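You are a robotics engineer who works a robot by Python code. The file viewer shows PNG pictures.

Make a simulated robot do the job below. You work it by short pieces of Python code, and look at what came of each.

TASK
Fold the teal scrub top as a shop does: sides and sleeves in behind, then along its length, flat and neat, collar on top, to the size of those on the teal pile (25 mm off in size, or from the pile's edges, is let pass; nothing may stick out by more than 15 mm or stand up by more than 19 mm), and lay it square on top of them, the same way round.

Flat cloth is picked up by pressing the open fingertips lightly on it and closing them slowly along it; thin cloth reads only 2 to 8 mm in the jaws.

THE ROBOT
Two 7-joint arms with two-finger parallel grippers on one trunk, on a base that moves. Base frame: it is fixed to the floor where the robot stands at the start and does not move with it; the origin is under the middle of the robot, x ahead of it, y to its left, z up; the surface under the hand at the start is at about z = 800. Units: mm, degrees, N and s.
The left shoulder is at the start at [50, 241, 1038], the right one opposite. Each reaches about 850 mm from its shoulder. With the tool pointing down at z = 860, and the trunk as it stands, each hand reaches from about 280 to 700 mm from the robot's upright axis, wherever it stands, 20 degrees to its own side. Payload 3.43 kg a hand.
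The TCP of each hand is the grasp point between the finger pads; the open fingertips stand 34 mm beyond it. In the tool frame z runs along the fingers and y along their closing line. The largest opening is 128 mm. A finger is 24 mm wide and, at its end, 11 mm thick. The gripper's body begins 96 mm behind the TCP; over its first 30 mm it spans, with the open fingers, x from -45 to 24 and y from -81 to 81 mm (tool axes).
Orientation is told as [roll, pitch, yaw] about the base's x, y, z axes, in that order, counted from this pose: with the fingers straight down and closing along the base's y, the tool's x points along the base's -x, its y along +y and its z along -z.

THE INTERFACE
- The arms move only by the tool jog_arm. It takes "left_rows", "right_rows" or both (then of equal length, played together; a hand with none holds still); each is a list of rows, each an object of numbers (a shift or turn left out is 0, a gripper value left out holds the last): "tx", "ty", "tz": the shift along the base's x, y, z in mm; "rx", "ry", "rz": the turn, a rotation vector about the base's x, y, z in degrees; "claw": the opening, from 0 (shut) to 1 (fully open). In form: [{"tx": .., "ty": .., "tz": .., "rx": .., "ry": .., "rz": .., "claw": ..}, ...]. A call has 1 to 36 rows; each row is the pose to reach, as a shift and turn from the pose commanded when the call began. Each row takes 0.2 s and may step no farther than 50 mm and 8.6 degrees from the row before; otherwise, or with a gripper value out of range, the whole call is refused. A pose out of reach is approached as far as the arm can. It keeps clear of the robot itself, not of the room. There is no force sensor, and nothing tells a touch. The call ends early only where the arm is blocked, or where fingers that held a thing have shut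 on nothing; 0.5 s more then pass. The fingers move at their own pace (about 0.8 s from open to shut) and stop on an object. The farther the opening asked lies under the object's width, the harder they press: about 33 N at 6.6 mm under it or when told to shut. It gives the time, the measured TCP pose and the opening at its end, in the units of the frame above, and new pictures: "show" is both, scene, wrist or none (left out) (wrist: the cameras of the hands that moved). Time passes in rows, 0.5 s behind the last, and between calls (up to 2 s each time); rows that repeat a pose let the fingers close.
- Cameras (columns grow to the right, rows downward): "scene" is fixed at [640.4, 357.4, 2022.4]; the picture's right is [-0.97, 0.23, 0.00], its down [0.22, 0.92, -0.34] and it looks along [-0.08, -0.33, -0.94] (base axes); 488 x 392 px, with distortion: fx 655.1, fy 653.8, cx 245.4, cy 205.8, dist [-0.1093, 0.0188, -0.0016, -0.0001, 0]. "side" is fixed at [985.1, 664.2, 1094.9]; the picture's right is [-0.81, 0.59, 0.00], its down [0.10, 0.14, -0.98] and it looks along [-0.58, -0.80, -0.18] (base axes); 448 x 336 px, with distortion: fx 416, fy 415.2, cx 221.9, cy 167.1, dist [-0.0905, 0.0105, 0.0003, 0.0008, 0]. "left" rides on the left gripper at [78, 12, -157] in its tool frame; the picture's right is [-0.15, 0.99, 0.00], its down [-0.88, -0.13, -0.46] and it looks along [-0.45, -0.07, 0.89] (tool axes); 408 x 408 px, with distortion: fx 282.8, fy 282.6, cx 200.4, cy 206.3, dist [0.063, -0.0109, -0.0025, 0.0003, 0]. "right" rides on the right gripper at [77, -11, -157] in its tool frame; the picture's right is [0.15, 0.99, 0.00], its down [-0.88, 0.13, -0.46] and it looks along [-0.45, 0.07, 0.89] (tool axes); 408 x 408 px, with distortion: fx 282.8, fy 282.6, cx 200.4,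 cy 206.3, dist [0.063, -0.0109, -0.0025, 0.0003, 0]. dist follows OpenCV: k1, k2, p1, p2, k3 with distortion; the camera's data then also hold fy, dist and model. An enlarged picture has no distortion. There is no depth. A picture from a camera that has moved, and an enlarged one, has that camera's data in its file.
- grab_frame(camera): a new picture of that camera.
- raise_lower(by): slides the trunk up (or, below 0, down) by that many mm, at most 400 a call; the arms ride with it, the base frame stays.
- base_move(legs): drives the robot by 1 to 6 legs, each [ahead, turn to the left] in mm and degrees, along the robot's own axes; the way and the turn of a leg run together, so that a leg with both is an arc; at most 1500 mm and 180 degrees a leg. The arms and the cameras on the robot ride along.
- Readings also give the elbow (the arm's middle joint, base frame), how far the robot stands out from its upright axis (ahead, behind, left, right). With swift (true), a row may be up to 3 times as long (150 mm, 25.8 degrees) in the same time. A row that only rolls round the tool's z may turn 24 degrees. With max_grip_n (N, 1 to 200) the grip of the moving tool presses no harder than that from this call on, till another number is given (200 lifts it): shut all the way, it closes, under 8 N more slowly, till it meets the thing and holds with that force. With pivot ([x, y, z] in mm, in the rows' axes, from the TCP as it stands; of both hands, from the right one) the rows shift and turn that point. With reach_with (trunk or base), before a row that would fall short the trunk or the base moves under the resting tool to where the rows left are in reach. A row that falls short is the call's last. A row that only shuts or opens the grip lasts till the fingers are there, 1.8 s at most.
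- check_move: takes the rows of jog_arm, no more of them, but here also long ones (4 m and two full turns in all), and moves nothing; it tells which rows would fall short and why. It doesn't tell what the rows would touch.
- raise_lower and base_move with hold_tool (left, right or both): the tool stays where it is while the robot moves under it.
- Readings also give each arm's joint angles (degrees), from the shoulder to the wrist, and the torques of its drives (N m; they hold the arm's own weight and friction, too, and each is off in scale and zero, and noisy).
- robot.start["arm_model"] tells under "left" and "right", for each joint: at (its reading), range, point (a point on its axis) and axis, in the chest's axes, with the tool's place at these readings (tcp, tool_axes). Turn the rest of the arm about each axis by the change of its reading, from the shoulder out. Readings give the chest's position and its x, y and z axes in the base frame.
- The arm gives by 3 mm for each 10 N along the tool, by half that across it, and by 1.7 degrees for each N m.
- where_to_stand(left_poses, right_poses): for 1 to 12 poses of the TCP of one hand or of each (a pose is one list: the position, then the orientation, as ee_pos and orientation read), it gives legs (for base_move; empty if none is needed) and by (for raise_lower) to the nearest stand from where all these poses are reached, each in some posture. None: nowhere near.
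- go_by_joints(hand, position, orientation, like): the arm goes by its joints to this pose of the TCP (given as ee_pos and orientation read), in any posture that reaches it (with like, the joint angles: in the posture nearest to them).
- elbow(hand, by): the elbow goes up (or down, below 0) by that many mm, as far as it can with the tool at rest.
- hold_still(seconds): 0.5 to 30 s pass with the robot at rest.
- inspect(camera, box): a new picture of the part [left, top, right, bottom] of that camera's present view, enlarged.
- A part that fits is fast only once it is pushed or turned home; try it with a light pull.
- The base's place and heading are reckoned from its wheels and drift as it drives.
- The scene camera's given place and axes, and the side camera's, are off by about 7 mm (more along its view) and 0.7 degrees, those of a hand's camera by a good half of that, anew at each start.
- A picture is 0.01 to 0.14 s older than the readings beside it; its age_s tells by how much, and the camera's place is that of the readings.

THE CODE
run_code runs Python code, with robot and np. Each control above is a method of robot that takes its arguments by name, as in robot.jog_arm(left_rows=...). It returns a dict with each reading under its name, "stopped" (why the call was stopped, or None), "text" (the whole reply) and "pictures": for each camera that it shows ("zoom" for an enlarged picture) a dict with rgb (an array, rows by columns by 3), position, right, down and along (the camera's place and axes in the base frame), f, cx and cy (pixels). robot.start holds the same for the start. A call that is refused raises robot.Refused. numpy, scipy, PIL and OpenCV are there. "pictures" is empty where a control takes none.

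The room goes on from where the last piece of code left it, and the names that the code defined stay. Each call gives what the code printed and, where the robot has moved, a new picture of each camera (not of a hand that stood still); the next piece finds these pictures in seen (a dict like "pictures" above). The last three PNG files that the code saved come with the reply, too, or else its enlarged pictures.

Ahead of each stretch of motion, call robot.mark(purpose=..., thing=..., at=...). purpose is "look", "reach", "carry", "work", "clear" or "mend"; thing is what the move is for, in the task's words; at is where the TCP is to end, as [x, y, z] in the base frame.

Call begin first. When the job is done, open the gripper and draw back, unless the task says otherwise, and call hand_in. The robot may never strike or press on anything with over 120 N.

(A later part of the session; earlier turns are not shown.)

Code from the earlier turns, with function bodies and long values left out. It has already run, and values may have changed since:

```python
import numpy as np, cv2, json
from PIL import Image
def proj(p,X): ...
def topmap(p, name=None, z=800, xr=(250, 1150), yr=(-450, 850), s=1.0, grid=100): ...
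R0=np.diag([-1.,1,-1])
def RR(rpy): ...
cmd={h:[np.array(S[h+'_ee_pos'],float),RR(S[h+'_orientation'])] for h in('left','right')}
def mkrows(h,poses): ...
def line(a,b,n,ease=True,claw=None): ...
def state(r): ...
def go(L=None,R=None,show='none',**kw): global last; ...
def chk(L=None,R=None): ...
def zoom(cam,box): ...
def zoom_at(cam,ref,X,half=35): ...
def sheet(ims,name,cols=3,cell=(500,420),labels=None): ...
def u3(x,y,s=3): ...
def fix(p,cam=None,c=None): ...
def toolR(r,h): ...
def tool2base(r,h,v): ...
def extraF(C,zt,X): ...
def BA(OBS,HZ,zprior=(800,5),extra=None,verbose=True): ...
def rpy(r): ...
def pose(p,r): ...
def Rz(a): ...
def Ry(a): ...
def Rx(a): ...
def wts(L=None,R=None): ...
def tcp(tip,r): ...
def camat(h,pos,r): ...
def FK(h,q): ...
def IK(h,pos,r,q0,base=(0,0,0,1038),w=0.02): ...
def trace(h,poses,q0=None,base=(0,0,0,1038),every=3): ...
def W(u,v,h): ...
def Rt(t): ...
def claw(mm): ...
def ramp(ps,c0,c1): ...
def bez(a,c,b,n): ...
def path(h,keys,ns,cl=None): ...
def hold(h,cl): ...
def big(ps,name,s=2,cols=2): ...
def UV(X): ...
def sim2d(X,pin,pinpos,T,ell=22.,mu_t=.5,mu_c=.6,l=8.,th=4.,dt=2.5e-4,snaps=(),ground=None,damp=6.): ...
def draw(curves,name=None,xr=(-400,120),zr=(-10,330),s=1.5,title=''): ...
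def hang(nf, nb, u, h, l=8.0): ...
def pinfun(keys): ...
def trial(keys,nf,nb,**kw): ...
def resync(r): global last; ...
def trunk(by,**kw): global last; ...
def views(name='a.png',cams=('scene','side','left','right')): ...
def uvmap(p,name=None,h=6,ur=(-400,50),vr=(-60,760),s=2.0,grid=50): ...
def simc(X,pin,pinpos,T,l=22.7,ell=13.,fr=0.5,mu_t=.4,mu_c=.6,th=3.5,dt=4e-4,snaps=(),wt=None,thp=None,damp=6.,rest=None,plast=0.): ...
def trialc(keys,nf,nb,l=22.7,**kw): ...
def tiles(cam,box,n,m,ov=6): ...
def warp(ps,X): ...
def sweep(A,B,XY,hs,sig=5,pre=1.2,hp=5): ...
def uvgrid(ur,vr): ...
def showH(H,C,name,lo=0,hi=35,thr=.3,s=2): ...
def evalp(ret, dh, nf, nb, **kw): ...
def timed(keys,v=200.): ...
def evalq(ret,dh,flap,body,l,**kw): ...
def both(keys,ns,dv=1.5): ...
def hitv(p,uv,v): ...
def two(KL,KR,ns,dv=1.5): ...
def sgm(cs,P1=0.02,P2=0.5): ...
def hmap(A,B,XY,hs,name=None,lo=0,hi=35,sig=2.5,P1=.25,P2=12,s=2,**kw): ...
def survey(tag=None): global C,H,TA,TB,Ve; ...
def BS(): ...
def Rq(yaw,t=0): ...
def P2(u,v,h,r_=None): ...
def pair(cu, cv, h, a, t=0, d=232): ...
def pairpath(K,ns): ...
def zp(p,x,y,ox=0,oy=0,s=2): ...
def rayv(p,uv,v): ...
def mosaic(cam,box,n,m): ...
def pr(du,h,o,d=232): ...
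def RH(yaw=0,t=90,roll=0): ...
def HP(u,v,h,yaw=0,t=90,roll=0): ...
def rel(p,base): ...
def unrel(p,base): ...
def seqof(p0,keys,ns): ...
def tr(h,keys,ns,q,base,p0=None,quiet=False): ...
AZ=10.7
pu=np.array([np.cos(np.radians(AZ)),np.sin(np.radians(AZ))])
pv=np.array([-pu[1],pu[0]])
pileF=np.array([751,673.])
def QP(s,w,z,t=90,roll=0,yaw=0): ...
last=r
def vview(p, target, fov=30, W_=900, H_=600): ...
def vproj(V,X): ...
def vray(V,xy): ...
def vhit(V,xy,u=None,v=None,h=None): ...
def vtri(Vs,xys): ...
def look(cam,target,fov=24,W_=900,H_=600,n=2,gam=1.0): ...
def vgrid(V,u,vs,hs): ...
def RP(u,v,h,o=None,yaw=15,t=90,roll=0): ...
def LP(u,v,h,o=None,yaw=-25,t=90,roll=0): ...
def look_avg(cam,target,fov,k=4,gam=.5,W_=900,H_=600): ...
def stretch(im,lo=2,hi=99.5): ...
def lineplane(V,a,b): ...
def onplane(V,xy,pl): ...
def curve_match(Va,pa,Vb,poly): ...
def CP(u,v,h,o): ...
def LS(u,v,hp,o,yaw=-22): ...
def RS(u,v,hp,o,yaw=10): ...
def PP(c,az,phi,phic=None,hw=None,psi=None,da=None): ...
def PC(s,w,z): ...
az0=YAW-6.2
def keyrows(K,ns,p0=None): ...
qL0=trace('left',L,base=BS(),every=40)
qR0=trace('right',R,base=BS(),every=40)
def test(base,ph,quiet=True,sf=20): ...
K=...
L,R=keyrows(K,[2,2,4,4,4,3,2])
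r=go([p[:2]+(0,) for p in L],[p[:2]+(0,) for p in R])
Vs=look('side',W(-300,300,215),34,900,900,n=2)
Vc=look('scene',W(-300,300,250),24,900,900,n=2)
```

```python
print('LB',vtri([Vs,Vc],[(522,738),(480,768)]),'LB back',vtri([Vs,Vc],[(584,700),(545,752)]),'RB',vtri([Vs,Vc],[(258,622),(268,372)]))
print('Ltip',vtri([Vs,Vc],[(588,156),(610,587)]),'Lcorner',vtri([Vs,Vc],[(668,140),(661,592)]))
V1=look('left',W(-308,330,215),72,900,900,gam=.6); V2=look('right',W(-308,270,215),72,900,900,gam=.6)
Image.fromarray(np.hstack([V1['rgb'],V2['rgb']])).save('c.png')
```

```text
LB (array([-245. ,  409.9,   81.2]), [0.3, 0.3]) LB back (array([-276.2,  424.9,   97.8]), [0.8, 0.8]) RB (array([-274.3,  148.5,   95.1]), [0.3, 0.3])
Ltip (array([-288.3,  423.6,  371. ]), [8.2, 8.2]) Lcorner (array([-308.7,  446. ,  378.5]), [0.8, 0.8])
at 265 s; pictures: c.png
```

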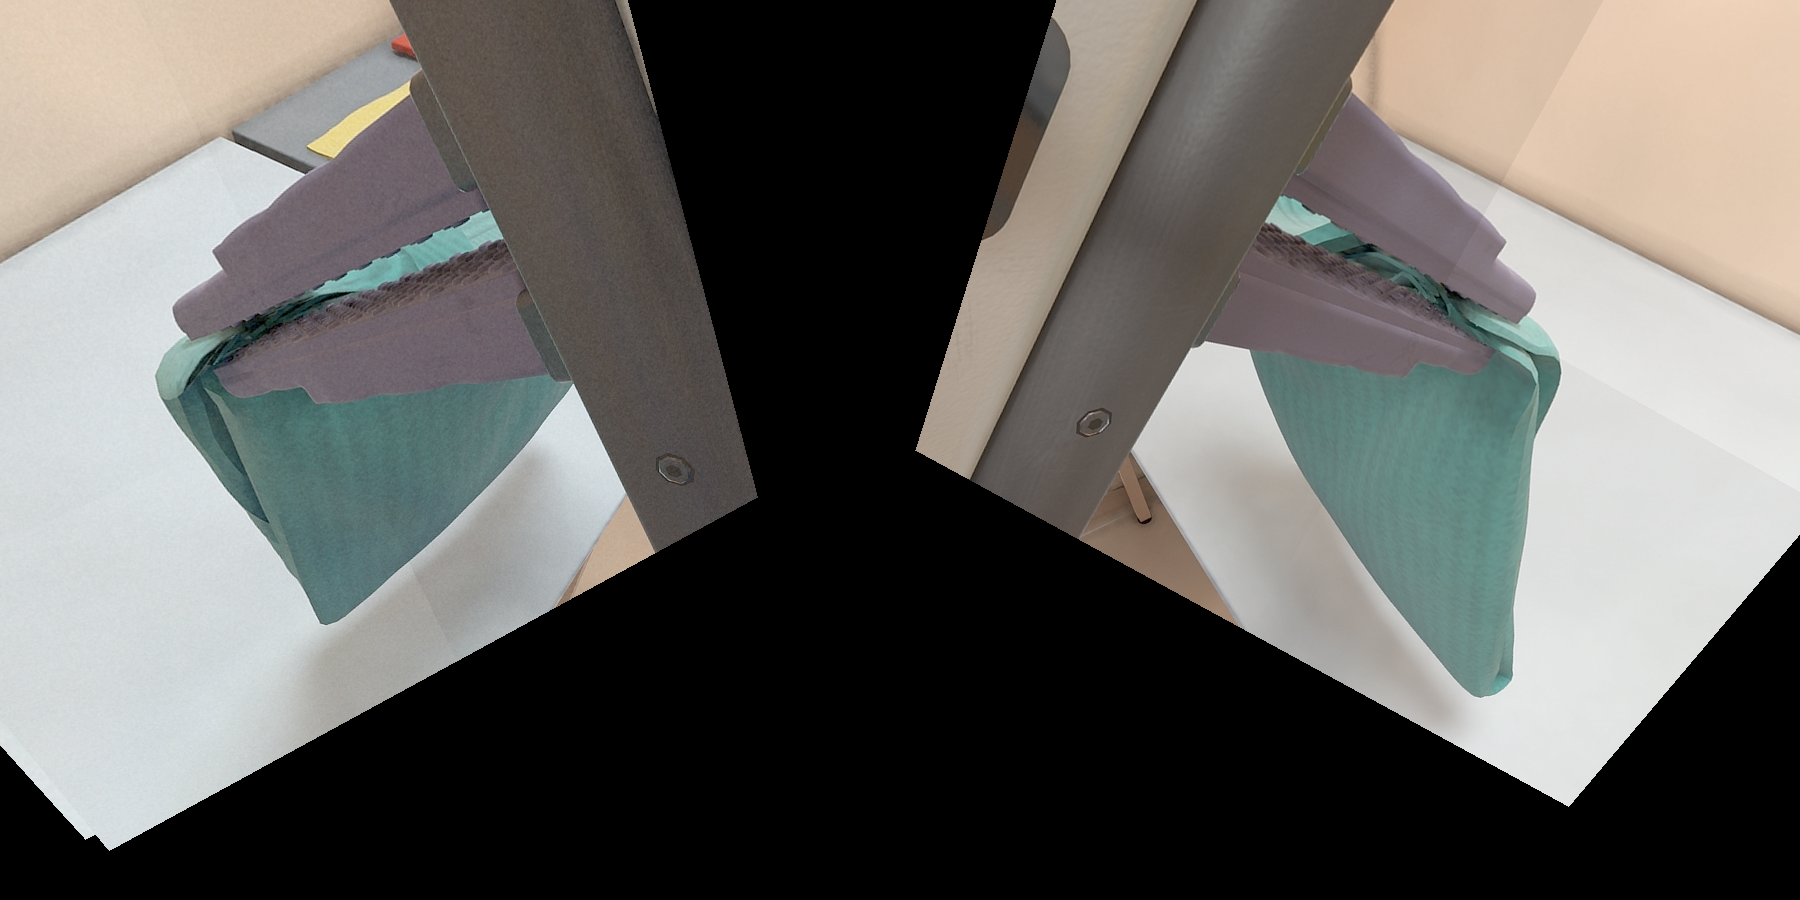

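```python
from scipy.optimize import fsolve
def drive(x,y,h,legs):
    for d,t in legs:
        a=np.radians(h); tr_=np.radians(t); ch=d if abs(tr_)<1e-6 else 2*d/tr_*np.sin(tr_/2)
        x+=ch*np.cos(a+tr_/2); y+=ch*np.sin(a+tr_/2); h+=t
    return x,y,h
x0,y0,h0=last['robot x, y, heading']
s=fsolve(lambda z: np.array(drive(x0,y0,h0,[(z[0],24.5-h0),(z[1],0)])[:2])-[150,150],[160,320])
legs=[[float(round(s[0],1)),float(round(24.5-h0,1))],[float(round(s[1],1)),0.]]; print(legs,drive(x0,y0,h0,legs))
cmd_before=[tuple(cmd['left']),tuple(cmd['right'])]
robot.mark(purpose='carry',thing='teal scrub top',at=unrel(tuple(cmd['left']),(152,151,24.5,1228))[0].tolist())
trunk(40)
r=robot.base_move(legs=legs); resync(r); state(r); print(r['text'])
```

```text
[[163.1, 16.4], [313.2, 0.0]] (np.float64(150.01025792123664), np.float64(150.0025536283272), 24.5)
left [408.1, 147.0, 1227.3] [50.3, 4.2, -88.6] open 7.6 | cmd [ 408.8  147.4 1228.9] | q [94.7, 13.3, -67.6, 67.6, 47.7, -78.8, -48.9] tq [17.86, -0.34, 6.18, -0.66, -0.76, 0.38, -0.07]
right [395.1, -99.1, 1218.9] [-51.3, -10.5, 99.1] open 8.3 | cmd [ 394.5  -99.  1220.1] | q [109.8, 39.6, -93.2, 91.5, 67.6, -62.2, -26.3] tq [11.06, -1.95, 6.58, -1.0, -0.85, 0.69, -0.08]
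t 266.5 stopped None chest [-287.4, -25.8, 1227.6] base [-291.0, -25.5, 8.1]
left [765.5, 522.5, 1227.9] [50.1, 4.0, -71.6] open 7.6 | cmd [ 765.5  522.5 1227.9] | q [94.8, 13.2, -67.4, 67.4, 48.0, -78.9, -49.3] tq [16.89, 0.55, 6.02, -0.51, -0.8, 0.46, -0.04]
right [826.1, 283.5, 1219.6] [-51.3, -10.5, 116.3] open 8.3 | cmd [ 826.1  283.5 1219.6] | q [109.8, 39.6, -93.0, 91.5, 67.7, -62.2, -26.4] tq [10.92, -1.1, 6.66, -0.88, -0.96, 0.72, -0.13]
t 270.3 stopped None chest [152.3, 151.3, 1227.5] base [149.4, 153.4, 25.8]
time: 270.3
left_ee_pos: [765.5, 522.5, 1227.9]
left_orientation: [50.1, 4.0, -71.6]
left_opening: 7.6
left_joint angles: [94.8, 13.2, -67.4, 67.4, 48.0, -78.9, -49.3]
left_joint torques: [16.89, 0.55, 6.02, -0.51, -0.8, 0.46, -0.04]
left_elbow: [345.0, 569.0, 1261.0]
right_ee_pos: [826.1, 283.5, 1219.6]
right_orientation: [-51.3, -10.5, 116.3]
right_opening: 8.3
right_joint angles: [109.8, 39.6, -93.0, 91.5, 67.7, -62.2, -26.4]
right_joint torques: [10.92, -1.1, 6.66, -0.88, -0.96, 0.72, -0.13]
right_elbow: [593.0, -108.0, 1312.0]
trunk travel left (down, up): [-399.0, 2.0]
robot x, y, heading: [149.4, 153.4, 25.8]
stands out: [750.0, 280.0, 370.0, 490.0]
chest position: [152.3, 151.3, 1227.5]
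chest axes: [[0.9027, 0.4302, -0.0007], [-0.4302, 0.9027, 0.0], [0.0006, 0.0003, 1.0]]
at 271 s; pictures: scene, right, left, side
```

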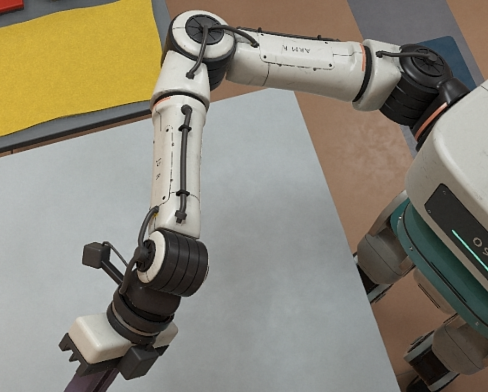

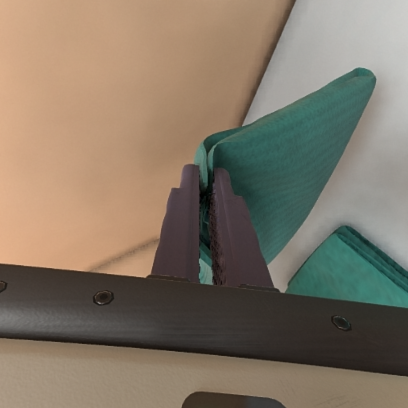

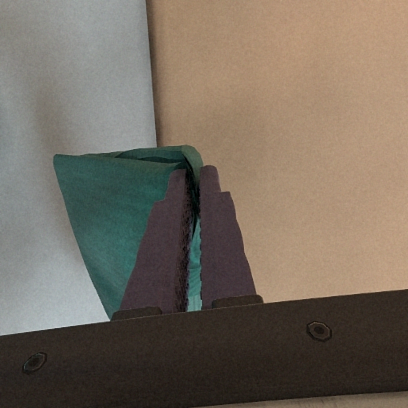

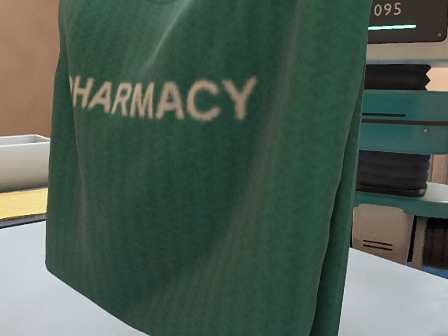

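```python
pR=robot.grab_frame(camera='right')['pictures']['right']; pR['cam']='right'
TR=[pR]+tiles('right',(280,200,408,320),1,1)
ims=[topmap(fix(q),None,834,(640,860),(450,700),3.0,50) for q in TR]
Image.fromarray(np.hstack(ims)).save('b.png')
cN=(cmd['left'][0]+cmd['left'][1].apply(R0@np.array([0,0,34.]) if False else [0,0,0])+cmd['right'][0])/2
K=[(PC(-10,-170,1205),AZ+2,38,90),(PC(-70,-20,1195),AZ,35,90),(PC(-75,0,1192),AZ,35,90)]
L,R=keyrows(K,[4,5,2]); trace('left',L,base=BS()); trace('right',R,base=BS()); print(chk(L,R))
```

```text
l 0 [ 754.  545. 1228.] err 0.0 q [94, 17, -67, 71, 49, -78, -50] elb [ 332.  588. 1256.]
l 3 [ 721.  612. 1230.] err 0.0 q [91, 29, -64, 78, 51, -76, -56] elb [ 289.  632. 1244.]
l 6 [ 671.  695. 1223.] err 0.0 q [87, 43, -61, 83, 57, -70, -64] elb [ 224.  672. 1227.]
l 9 [ 633.  759. 1217.] err 0.0 q [84, 52, -58, 82, 64, -65, -74] elb [ 179.  689. 1218.]
l 10 [ 628.  769. 1215.] err 0.0 q [84, 52, -58, 81, 65, -64, -76] elb [ 175.  690. 1217.]
r 0 [ 814.  306. 1220.] err 0.0 q [110, 36, -93, 91, 66, -63, -23] elb [ 596.  -90. 1316.]
r 3 [ 776.  372. 1221.] err 0.0 q [110, 25, -94, 89, 61, -67, -13] elb [ 595.  -30. 1327.]
r 6 [ 721.  453. 1214.] err 0.0 q [110, 9, -95, 82, 57, -72, -4] elb [ 576.   53. 1333.]
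r 9 [ 679.  517. 1208.] err 0.0 q [110, -4, -95, 71, 56, -74, -1] elb [ 544.  119. 1330.]
r 10 [ 675.  526. 1207.] err 0.0 q [109, -6, -95, 69, 56, -73, -1] elb [ 539.  129. 1328.]
every row is in reach
{'stopped': None, 'text': 'every row is in reach', 'every row is in reach': '', 'pictures': {}}
at 272 s; pictures: scene, side, b.png
```

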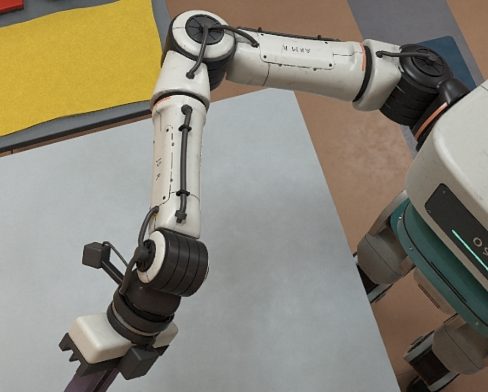

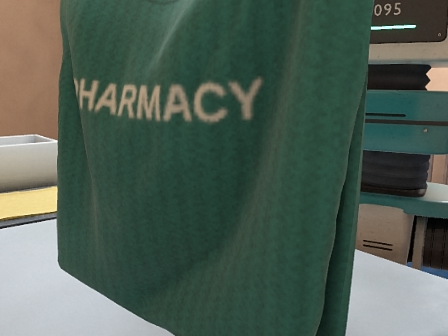

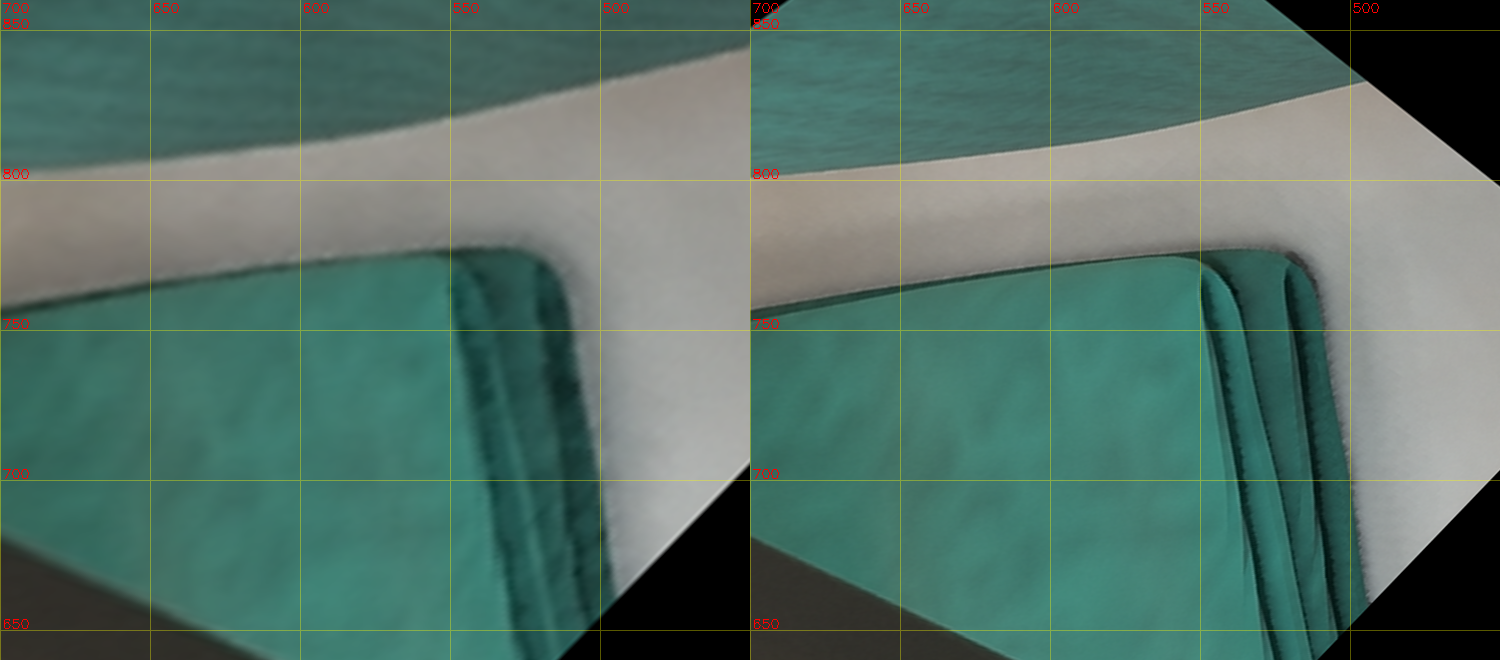

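```python
pR_old=TR
robot.mark(purpose='carry',thing='teal scrub top',at=L[-1][0].tolist())
K=[(PC(20,-245,1205),AZ+2.5,40,90),(PC(-10,-170,1205),AZ+2,38,90),(PC(-65,-30,1195),AZ,35,90),(PC(-75,0,1192),AZ,35,90)]
L,R=keyrows(K,[2,3,5,3])
r=go([p[:2]+(0,) for p in L],[p[:2]+(0,) for p in R]); print(r['left_elbow'],r['right_elbow'])
def swmap(ps,name=None,z=834,sr=(-420,80),wr=(-220,220),s=2.0,grid=50):
    ss=np.arange(sr[1],sr[0],-1/s); ws=np.arange(wr[1],wr[0],-1/s); Ww,Ss=np.meshgrid(ws,ss)
    X=np.concatenate([pileF+Ss[...,None]*pu+Ww[...,None]*pv,np.full(Ss.shape+(1,),float(z))],-1)
    ps=ps if isinstance(ps,list) else [ps]; im=np.zeros(Ss.shape+(3,),np.uint8)
    for q in ps:
        f_=fix(q); uv=proj(f_,X).astype(np.float32); H_,W_=q['rgb'].shape[:2]
        ok=(uv[...,0]>1)&(uv[...,1]>1)&(uv[...,0]<W_-2)&(uv[...,1]<H_-2)&(((X-f_['position'])@np.asarray(f_['along']))>0)
        im[ok]=cv2.remap(q['rgb'],uv[...,0],uv[...,1],cv2.INTER_CUBIC)[ok]
    ov=im.copy()
    if grid:
        for x in range(int(np.ceil(sr[0]/grid))*grid,sr[1]+1,grid):
            r_=int(round((sr[1]-x)*s)); cv2.line(ov,(0,r_),(im.shape[1],r_),(255,255,0),1)
            for I in(im,ov): cv2.putText(I,str(x),(2,r_-2),0,0.45,(255,0,0),1)
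        for y in range(int(np.ceil(wr[0]/grid))*grid,wr[1]+1,grid):
            c_=int(round((wr[1]-y)*s)); cv2.line(ov,(c_,0),(c_,im.shape[0]),(255,255,0),1)
            for I in(im,ov): cv2.putText(I,str(y),(c_+2,12),0,0.45,(255,0,0),1)
    im=cv2.addWeighted(im,0.7,ov,0.3,0)
    if name: Image.fromarray(im).save(name)
    return im
def SW(X): d=np.asarray(X)[:2]-pileF; return np.array([d@pu,d@pv,X[2]])
def alltiles(cam,n=2): return tiles(cam,(0,0,408,330),n,n)
TL=alltiles('left',3); TRr=alltiles('right',3)
Image.fromarray(np.hstack([swmap(TL,z=830,sr=(-250,100)),swmap(TRr,z=830,sr=(-250,100))])).save('b.png')
```

```text
left [628.2, 768.8, 1215.8] [55.1, 3.4, -74.0] open 7.6 | cmd [ 628.4  768.7 1215.4] | q [84.1, 52.4, -57.5, 81.4, 64.4, -64.2, -75.5] tq [14.94, 0.26, 6.85, -0.1, -0.43, 0.78, 0.01]
right [674.6, 525.8, 1206.9] [-56.1, -9.5, 114.0] open 8.3 | cmd [ 675.2  526.4 1206.7] | q [109.1, -6.2, -94.6, 69.4, 55.2, -73.8, -0.4] tq [11.3, 4.06, 5.45, -0.86, -1.33, 0.07, -0.12]
t 275.9 stopped None chest [152.2, 151.3, 1228.1] base [149.8, 153.5, 25.8]
[175.0, 690.0, 1218.0] [540.0, 128.0, 1327.0]
at 276 s; pictures: scene, right, left, side, b.png
```

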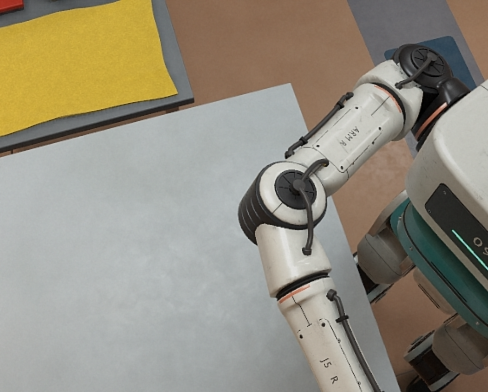

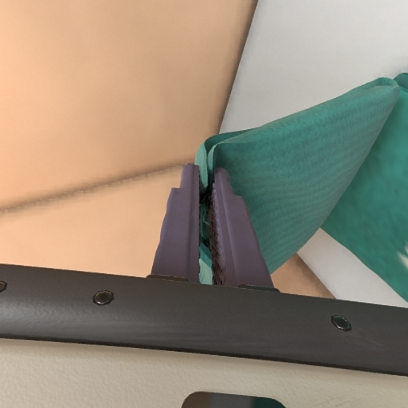

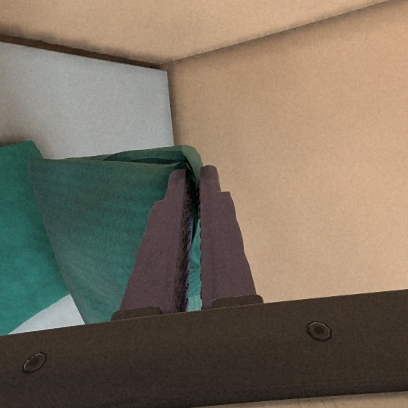

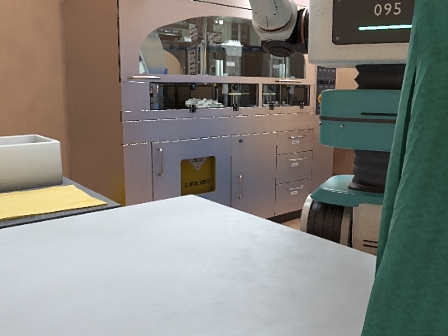

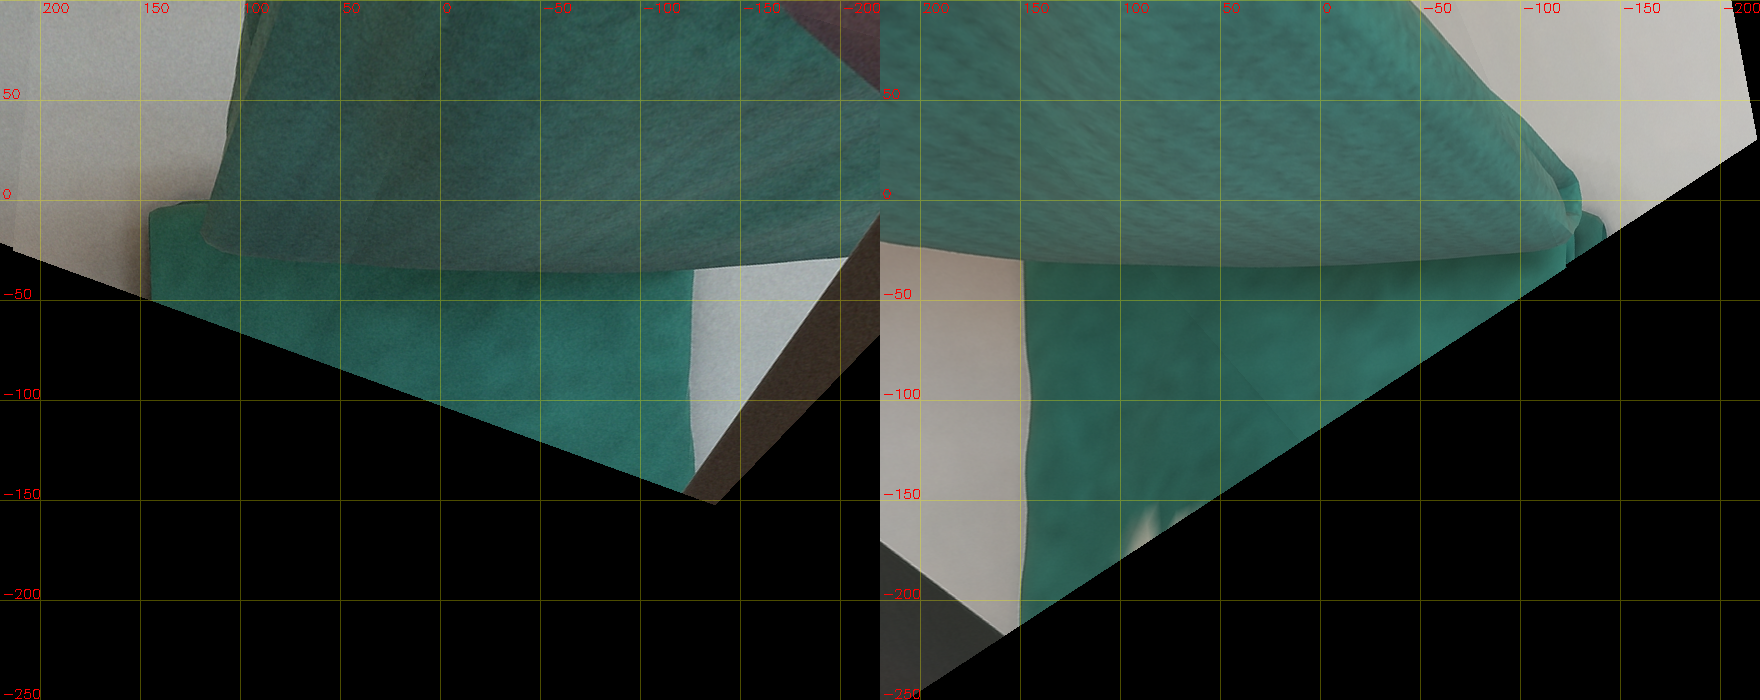

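```python
pileF_old=pileF.copy(); pileF=pileF+9.5*pv
V1=look('left',PC(-55,100,1000),50,900,900,gam=.6); V2=look('right',PC(-55,-130,1020),50,900,900,gam=.7)
Image.fromarray(np.hstack([V1['rgb'],V2['rgb']])).save('c.png')
p=tiles('side',(340,0,448,336),1,2); sheet([q['rgb'] for q in p],'b.png',cols=2,cell=(max(q['rgb'].shape[1] for q in p),max(q['rgb'].shape[0] for q in p)))
for nm,a,b in [('Y top',(524,372),(500,590)),('A2',(433,380),(425,545)),('M',(390,400),(385,500))]: print(nm,vtri([Vs,Vc],[a,b]))
print(SW(V1['position']),SW(V2['position']))
```

```text
Y top (array([-277. ,  378.2,  262.8]), [1.3, 1.3])
A2 (array([-258.3,  334.6,  257.5]), [2.7, 2.7])
M (array([-257.5,  300.5,  245.3]), [2.6, 2.6])
[-217.8431435   164.43830445 1313.72742573] [-199.73481772 -255.2704669  1290.31531663]
at 276 s; pictures: c.png, b.png
```

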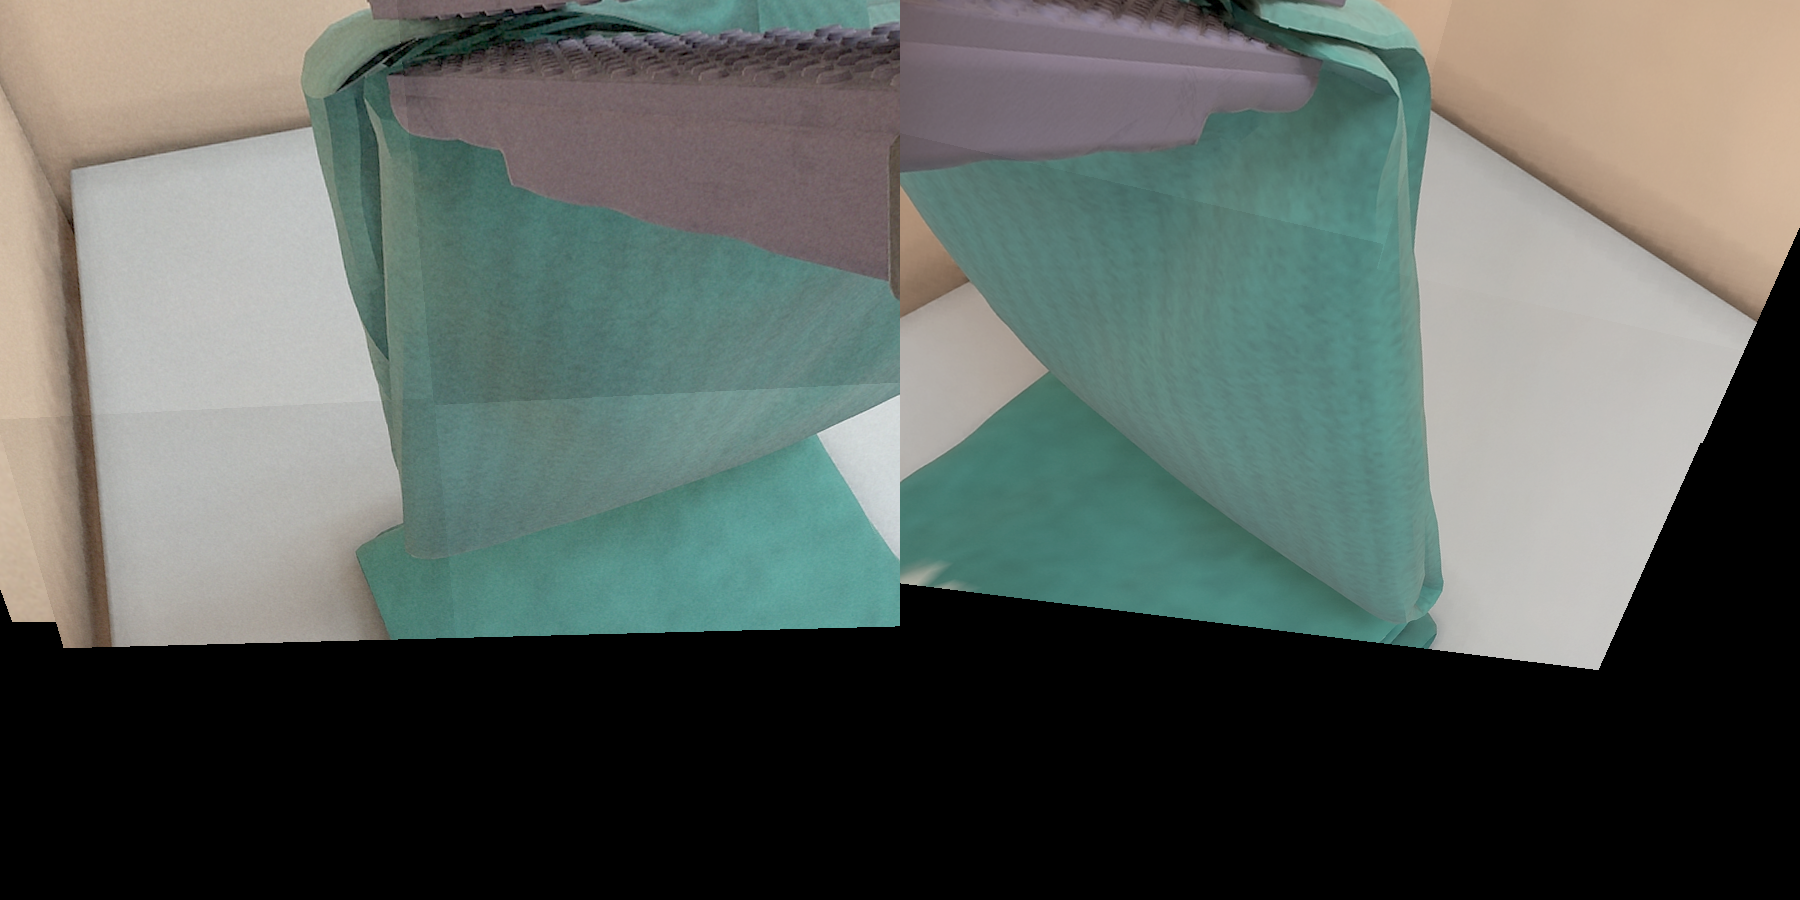

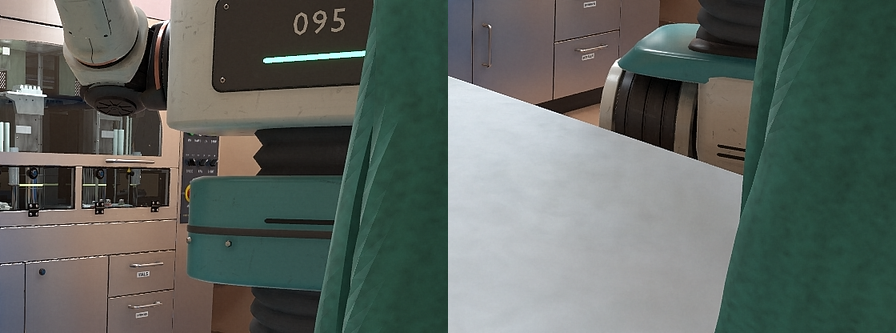

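```python
DA=7
K=[(PC(-40,-3,1160),AZ,35,90),(PC(-22,-1,1122),AZ,35,90),(PC(-28,-1,1104),AZ,35,90),(PC(-55,-1,1085),AZ,35,88),(PC(-92,-1,1060),AZ,35,82),(PC(-156,-2,1000),AZ,35,70)]
L,R=keyrows(K,[3,3,2,2,3,5]); trace('left',L,base=BS()); trace('right',R,base=BS()); print(chk(L,R)['text'])
robot.mark(purpose='carry',thing='teal scrub top',at=PP(PC(-291,-3,852),AZ,21,10)[0][0].tolist())
r=go([p[:2]+(0,) for p in L],[p[:2]+(0,) for p in R]); print(r['left_elbow'],r['right_elbow'])
TL=alltiles('left',3); TRr=alltiles('right',3)
Image.fromarray(np.hstack([swmap(TL,z=838,sr=(-250,100)),swmap(TRr,z=838,sr=(-250,100))])).save('b.png')
V1=look('left',PC(-70,130,860),44,900,900,gam=.6); V2=look('right',PC(-70,-130,860),44,900,900,gam=.7)
Image.fromarray(np.hstack([V1['rgb'],V2['rgb']])).save('c.png')
```

```text
l 0 [ 639.  773. 1206.] err 0.0 q [83, 51, -58, 79, 64, -62, -77] elb [ 183.  688. 1215.]
l 3 [ 667.  783. 1174.] err 0.0 q [81, 47, -59, 72, 63, -57, -79] elb [ 204.  680. 1205.]
l 6 [ 676.  786. 1139.] err 0.0 q [78, 46, -60, 70, 62, -53, -79] elb [ 207.  677. 1191.]
l 9 [ 646.  781. 1111.] err 0.0 q [73, 52, -60, 79, 60, -51, -75] elb [ 171.  687. 1178.]
l 12 [ 609.  774. 1086.] err 0.0 q [68, 60, -60, 89, 58, -48, -70] elb [ 129.  694. 1172.]
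l 15 [ 571.  766. 1050.] err 0.0 q [61, 67, -61, 98, 55, -43, -64] elb [  86.  696. 1170.]
l 17 [ 545.  761. 1026.] err 0.0 q [56, 72, -61, 102, 51, -39, -59] elb [  61.  694. 1172.]
r 0 [ 686.  531. 1195.] err 0.0 q [108, -7, -96, 67, 54, -72, -2] elb [ 540.  132. 1318.]
r 3 [ 714.  541. 1159.] err 0.0 q [103, -8, -98, 60, 52, -66, -3] elb [ 541.  141. 1295.]
r 6 [ 723.  544. 1125.] err 0.0 q [100, -9, -100, 59, 49, -64, -1] elb [ 542.  145. 1276.]
r 9 [ 693.  538. 1097.] err 0.0 q [98, -8, -102, 66, 46, -67, 6] elb [ 546.  142. 1268.]
r 12 [ 658.  532. 1072.] err 0.0 q [97, -8, -104, 73, 43, -71, 13] elb [ 546.  144. 1261.]
r 15 [ 621.  524. 1036.] err 0.0 q [94, -10, -106, 79, 39, -75, 20] elb [ 542.  150. 1246.]
r 17 [ 597.  519. 1012.] err 0.0 q [92, -11, -108, 81, 37, -77, 25] elb [ 538.  156. 1234.]
every row is in reach
every row is in reach
left [545.0, 760.4, 1026.2] [55.3, 3.8, -74.1] open 7.6 | cmd [ 545.1  760.6 1026. ] | q [54.6, 71.3, -59.3, 102.4, 50.6, -39.2, -59.5] tq [10.88, 5.05, 7.35, -0.54, -0.35, 0.46, -0.05]
right [595.0, 518.6, 1012.7] [-56.0, -9.1, 114.0] open 8.3 | cmd [ 596.5  519.2 1012.1] | q [92.6, -11.5, -108.2, 81.5, 37.0, -77.8, 24.7] tq [9.96, 0.62, 5.64, -0.33, -1.17, -0.39, -0.14]
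t 280.4 stopped None chest [152.3, 151.3, 1227.1] base [149.8, 153.6, 25.8]
[60.0, 694.0, 1168.0] [537.0, 157.0, 1234.0]
at 281 s; pictures: scene, right, left, side, b.png, c.png
```

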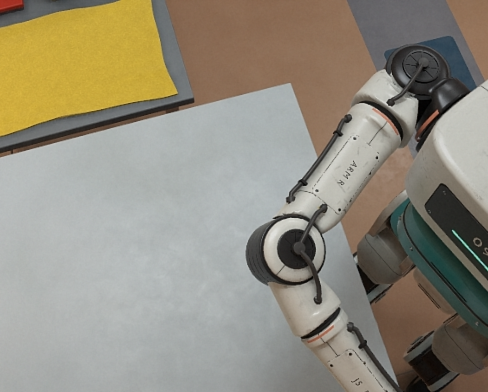

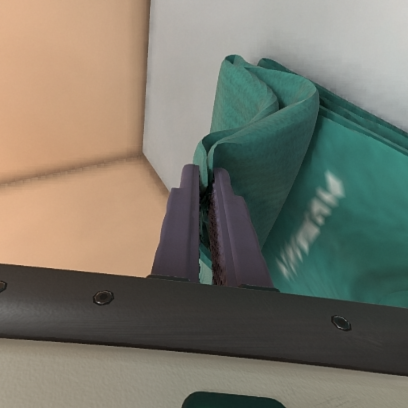

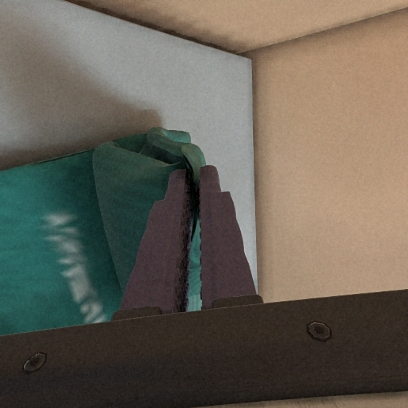

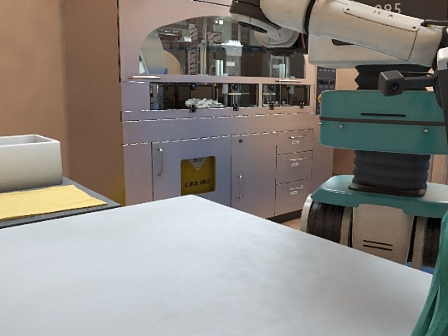

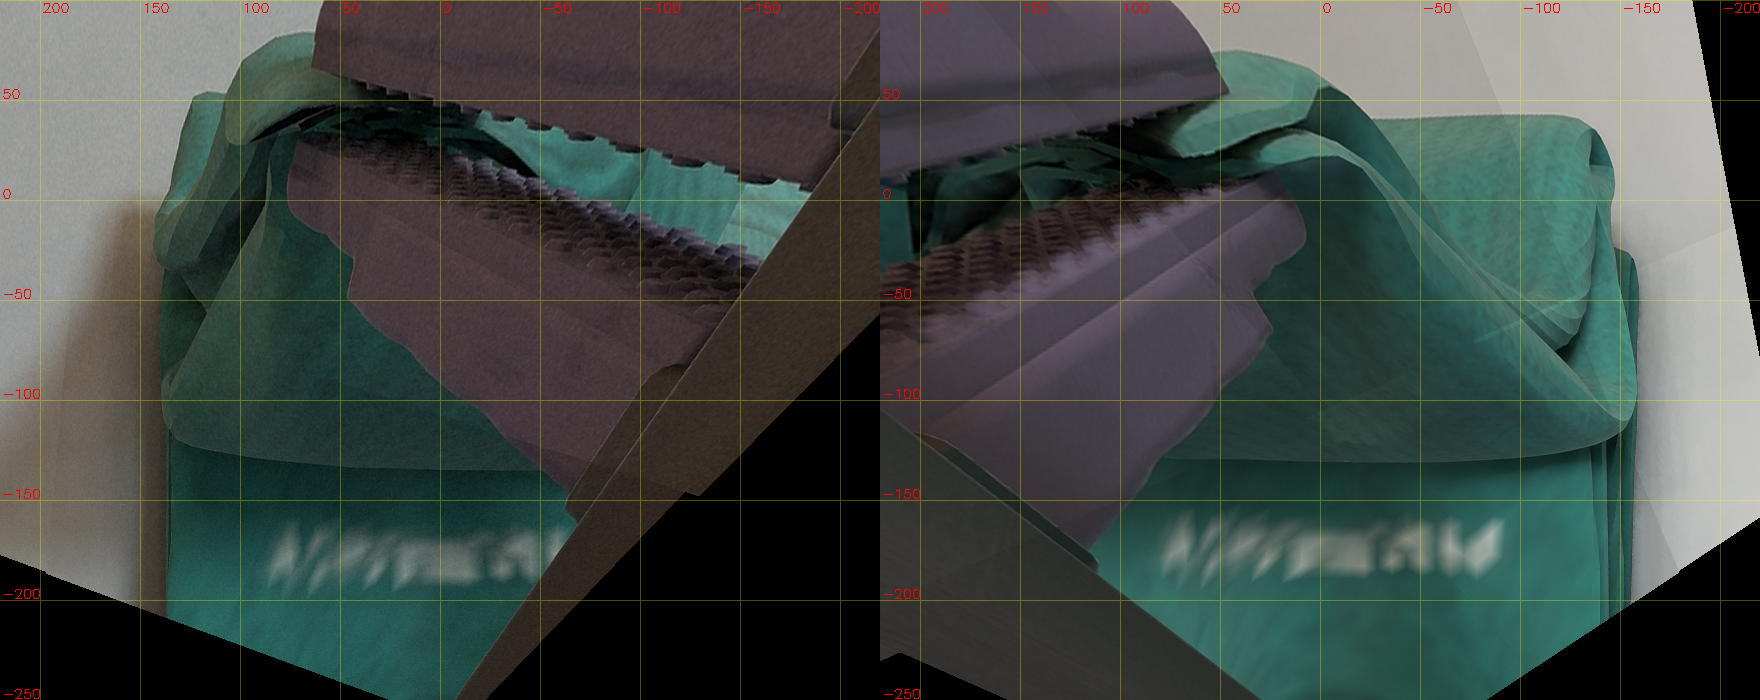

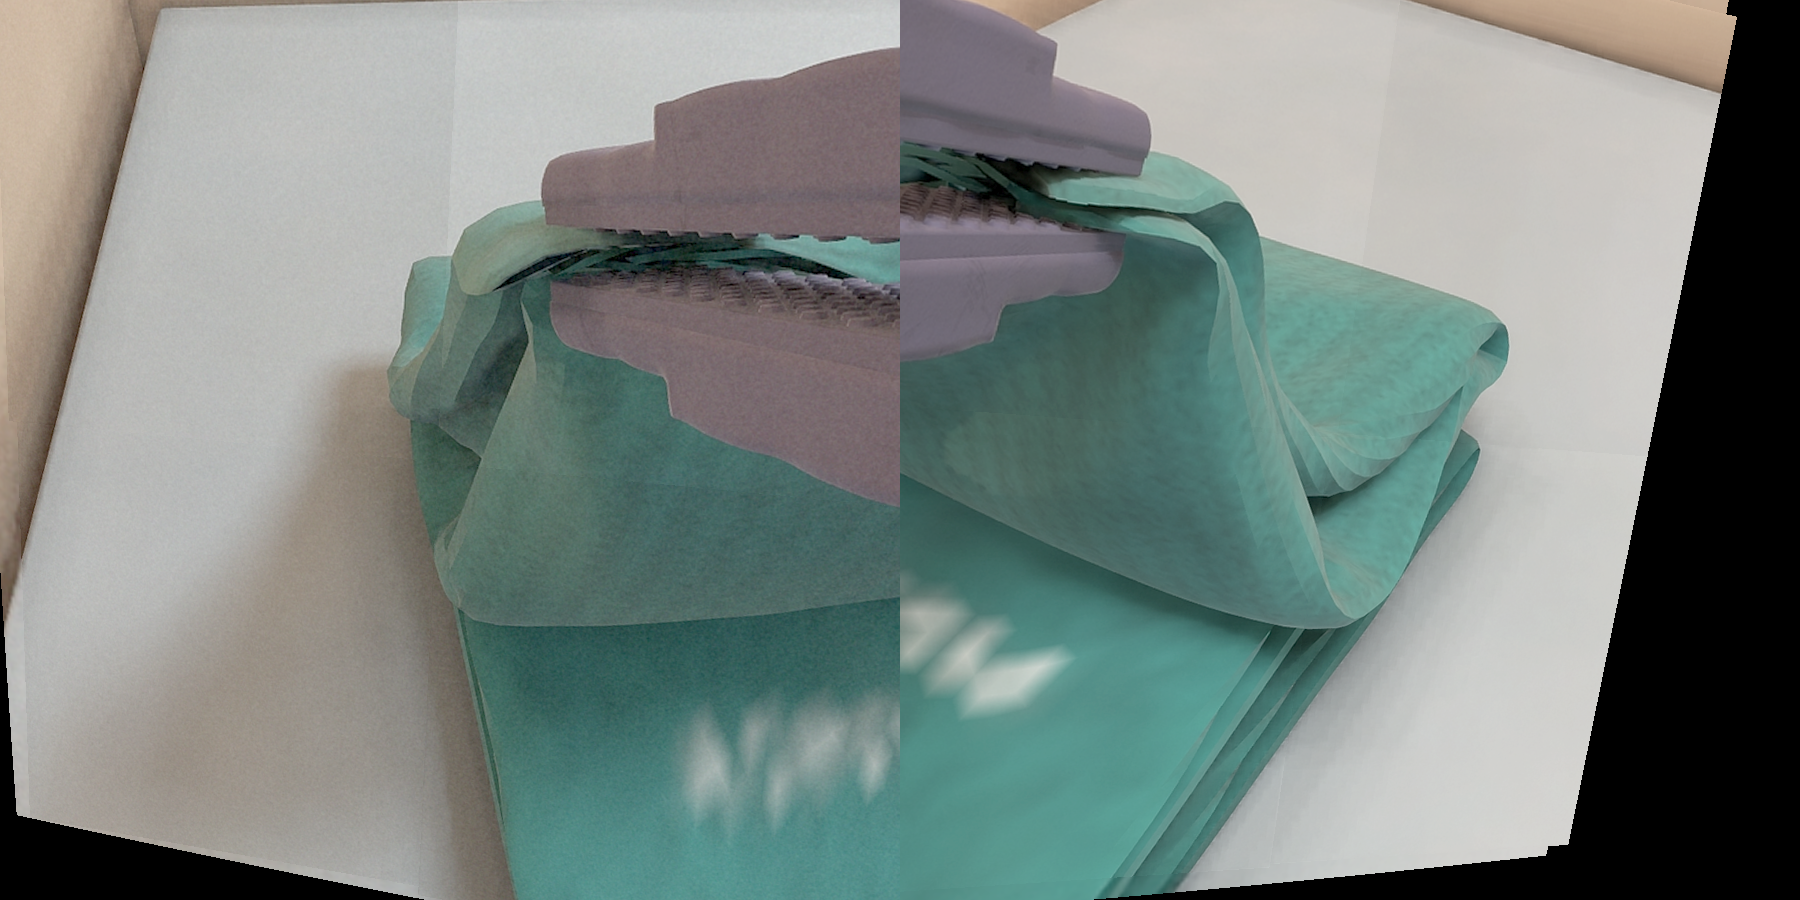

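```python
K=[(PC(-180,-1,992),AZ,34,60),(PC(-231,2,940),AZ,30,45),(PC(-262,3,892),AZ,25,25),(PC(-273,4,862),AZ,22,12)]
L,R=keyrows(K,[2,4,4,3]); trace('left',L,base=BS()); trace('right',R,base=BS()); print(chk(L,R)['text'])
r=go([p[:2]+(0,) for p in L],[p[:2]+(0,) for p in R]); print(r['left_elbow'],r['right_elbow'])
TL=alltiles('left',3); TRr=alltiles('right',3)
Image.fromarray(np.hstack([swmap(TL,z=846,sr=(-350,100)),swmap(TRr,z=846,sr=(-350,100))])).save('b.png')
V1=look('left',PC(-170,120,845),40,900,700,gam=.6); V2=look('right',PC(-170,-130,845),40,900,700,gam=.7)
Image.fromarray(np.hstack([V1['rgb'],V2['rgb']])).save('c.png')
print(SW(V1['position']),SW(V2['position']))
```

```text
l 0 [ 532.  759. 1021.] err 0.0 q [53, 74, -59, 105, 50, -37, -58] elb [  47.  693. 1173.]
l 3 [493. 753. 989.] err 0.0 q [43, 81, -60, 110, 36, -27, -43] elb [  11.  687. 1186.]
l 6 [458. 749. 949.] err 0.0 q [27, 85, -56, 111, 1, -19, -11] elb [ -10.  681. 1191.]
l 9 [433. 745. 909.] err 0.0 q [10, 83, -49, 109, -41, -20, 27] elb [ -18.  676. 1180.]
l 12 [421. 743. 876.] err 0.0 q [3, 79, -47, 104, -63, -24, 45] elb [ -20.  671. 1155.]
r 0 [ 585.  517. 1008.] err 0.0 q [92, -12, -109, 82, 36, -79, 26] elb [ 535.  160. 1232.]
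r 3 [548. 513. 978.] err 0.0 q [89, -17, -113, 84, 32, -84, 32] elb [ 519.  176. 1212.]
r 6 [515. 508. 939.] err 0.0 q [83, -22, -119, 82, 27, -88, 38] elb [ 495.  194. 1184.]
r 9 [493. 505. 903.] err 0.0 q [69, -22, -118, 77, 12, -93, 34] elb [ 476.  188. 1120.]
r 12 [481. 504. 873.] err 0.0 q [58, -22, -117, 71, -1, -93, 30] elb [ 454.  177. 1073.]
right hand would fall short: row 8, 9, 10, 11, 12, 13 (row 8: the arm would meet the robot's body; short by 10.0 mm and 1.0 degrees; no clear posture reaches the last pose from here; it does with the base -100.0 mm ahead and 0.0 to the left and the trunk moved by -150.0; it does with the tool turned by [-1.0, 10.0, 11.0] degrees about the base axes; with reach_with the robot looks for a place from which the rows are in reach)
right hand would fall short: row 8, 9, 10, 11, 12, 13 (row 8: the arm would meet the robot's body; short by 10.0 mm and 1.0 degrees; no clear posture reaches the last pose from here; it does with the base -100.0 mm ahead and 0.0 to the left and the trunk moved by -150.0; it does with the tool turned by [-1.0, 10.0, 11.0] degrees about the base axes; with reach_with the robot looks for a place from which the rows are in reach)
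left [449.5, 747.4, 935.7] [62.6, 2.8, -73.7] open 7.6 | cmd [421.  743.3 876.1] | q [22.2, 84.6, -54.5, 110.9, -14.4, -18.6, 3.3] tq [6.49, 10.49, 6.63, -0.06, -0.45, -0.29, 0.06]
right [511.7, 507.2, 936.0] [-62.5, -7.8, 114.9] open 8.3 | cmd [481.4 503.5 872.8] | q [58.0, -14.6, -97.2, 81.9, -3.2, -93.8, 13.8] tq [8.22, -6.48, 5.35, 3.31, -1.36, -0.15, -0.18]
t 283.6 stopped None chest [152.2, 151.3, 1226.8] base [149.8, 153.5, 25.8]
[-14.0, 680.0, 1189.0] [484.0, 150.0, 1069.0]
[-409.35487554  177.03312584 1018.03074223] [-372.1145459  -242.66586048 1008.40252303]
at 284 s; pictures: scene, right, left, side, b.png, c.png
```

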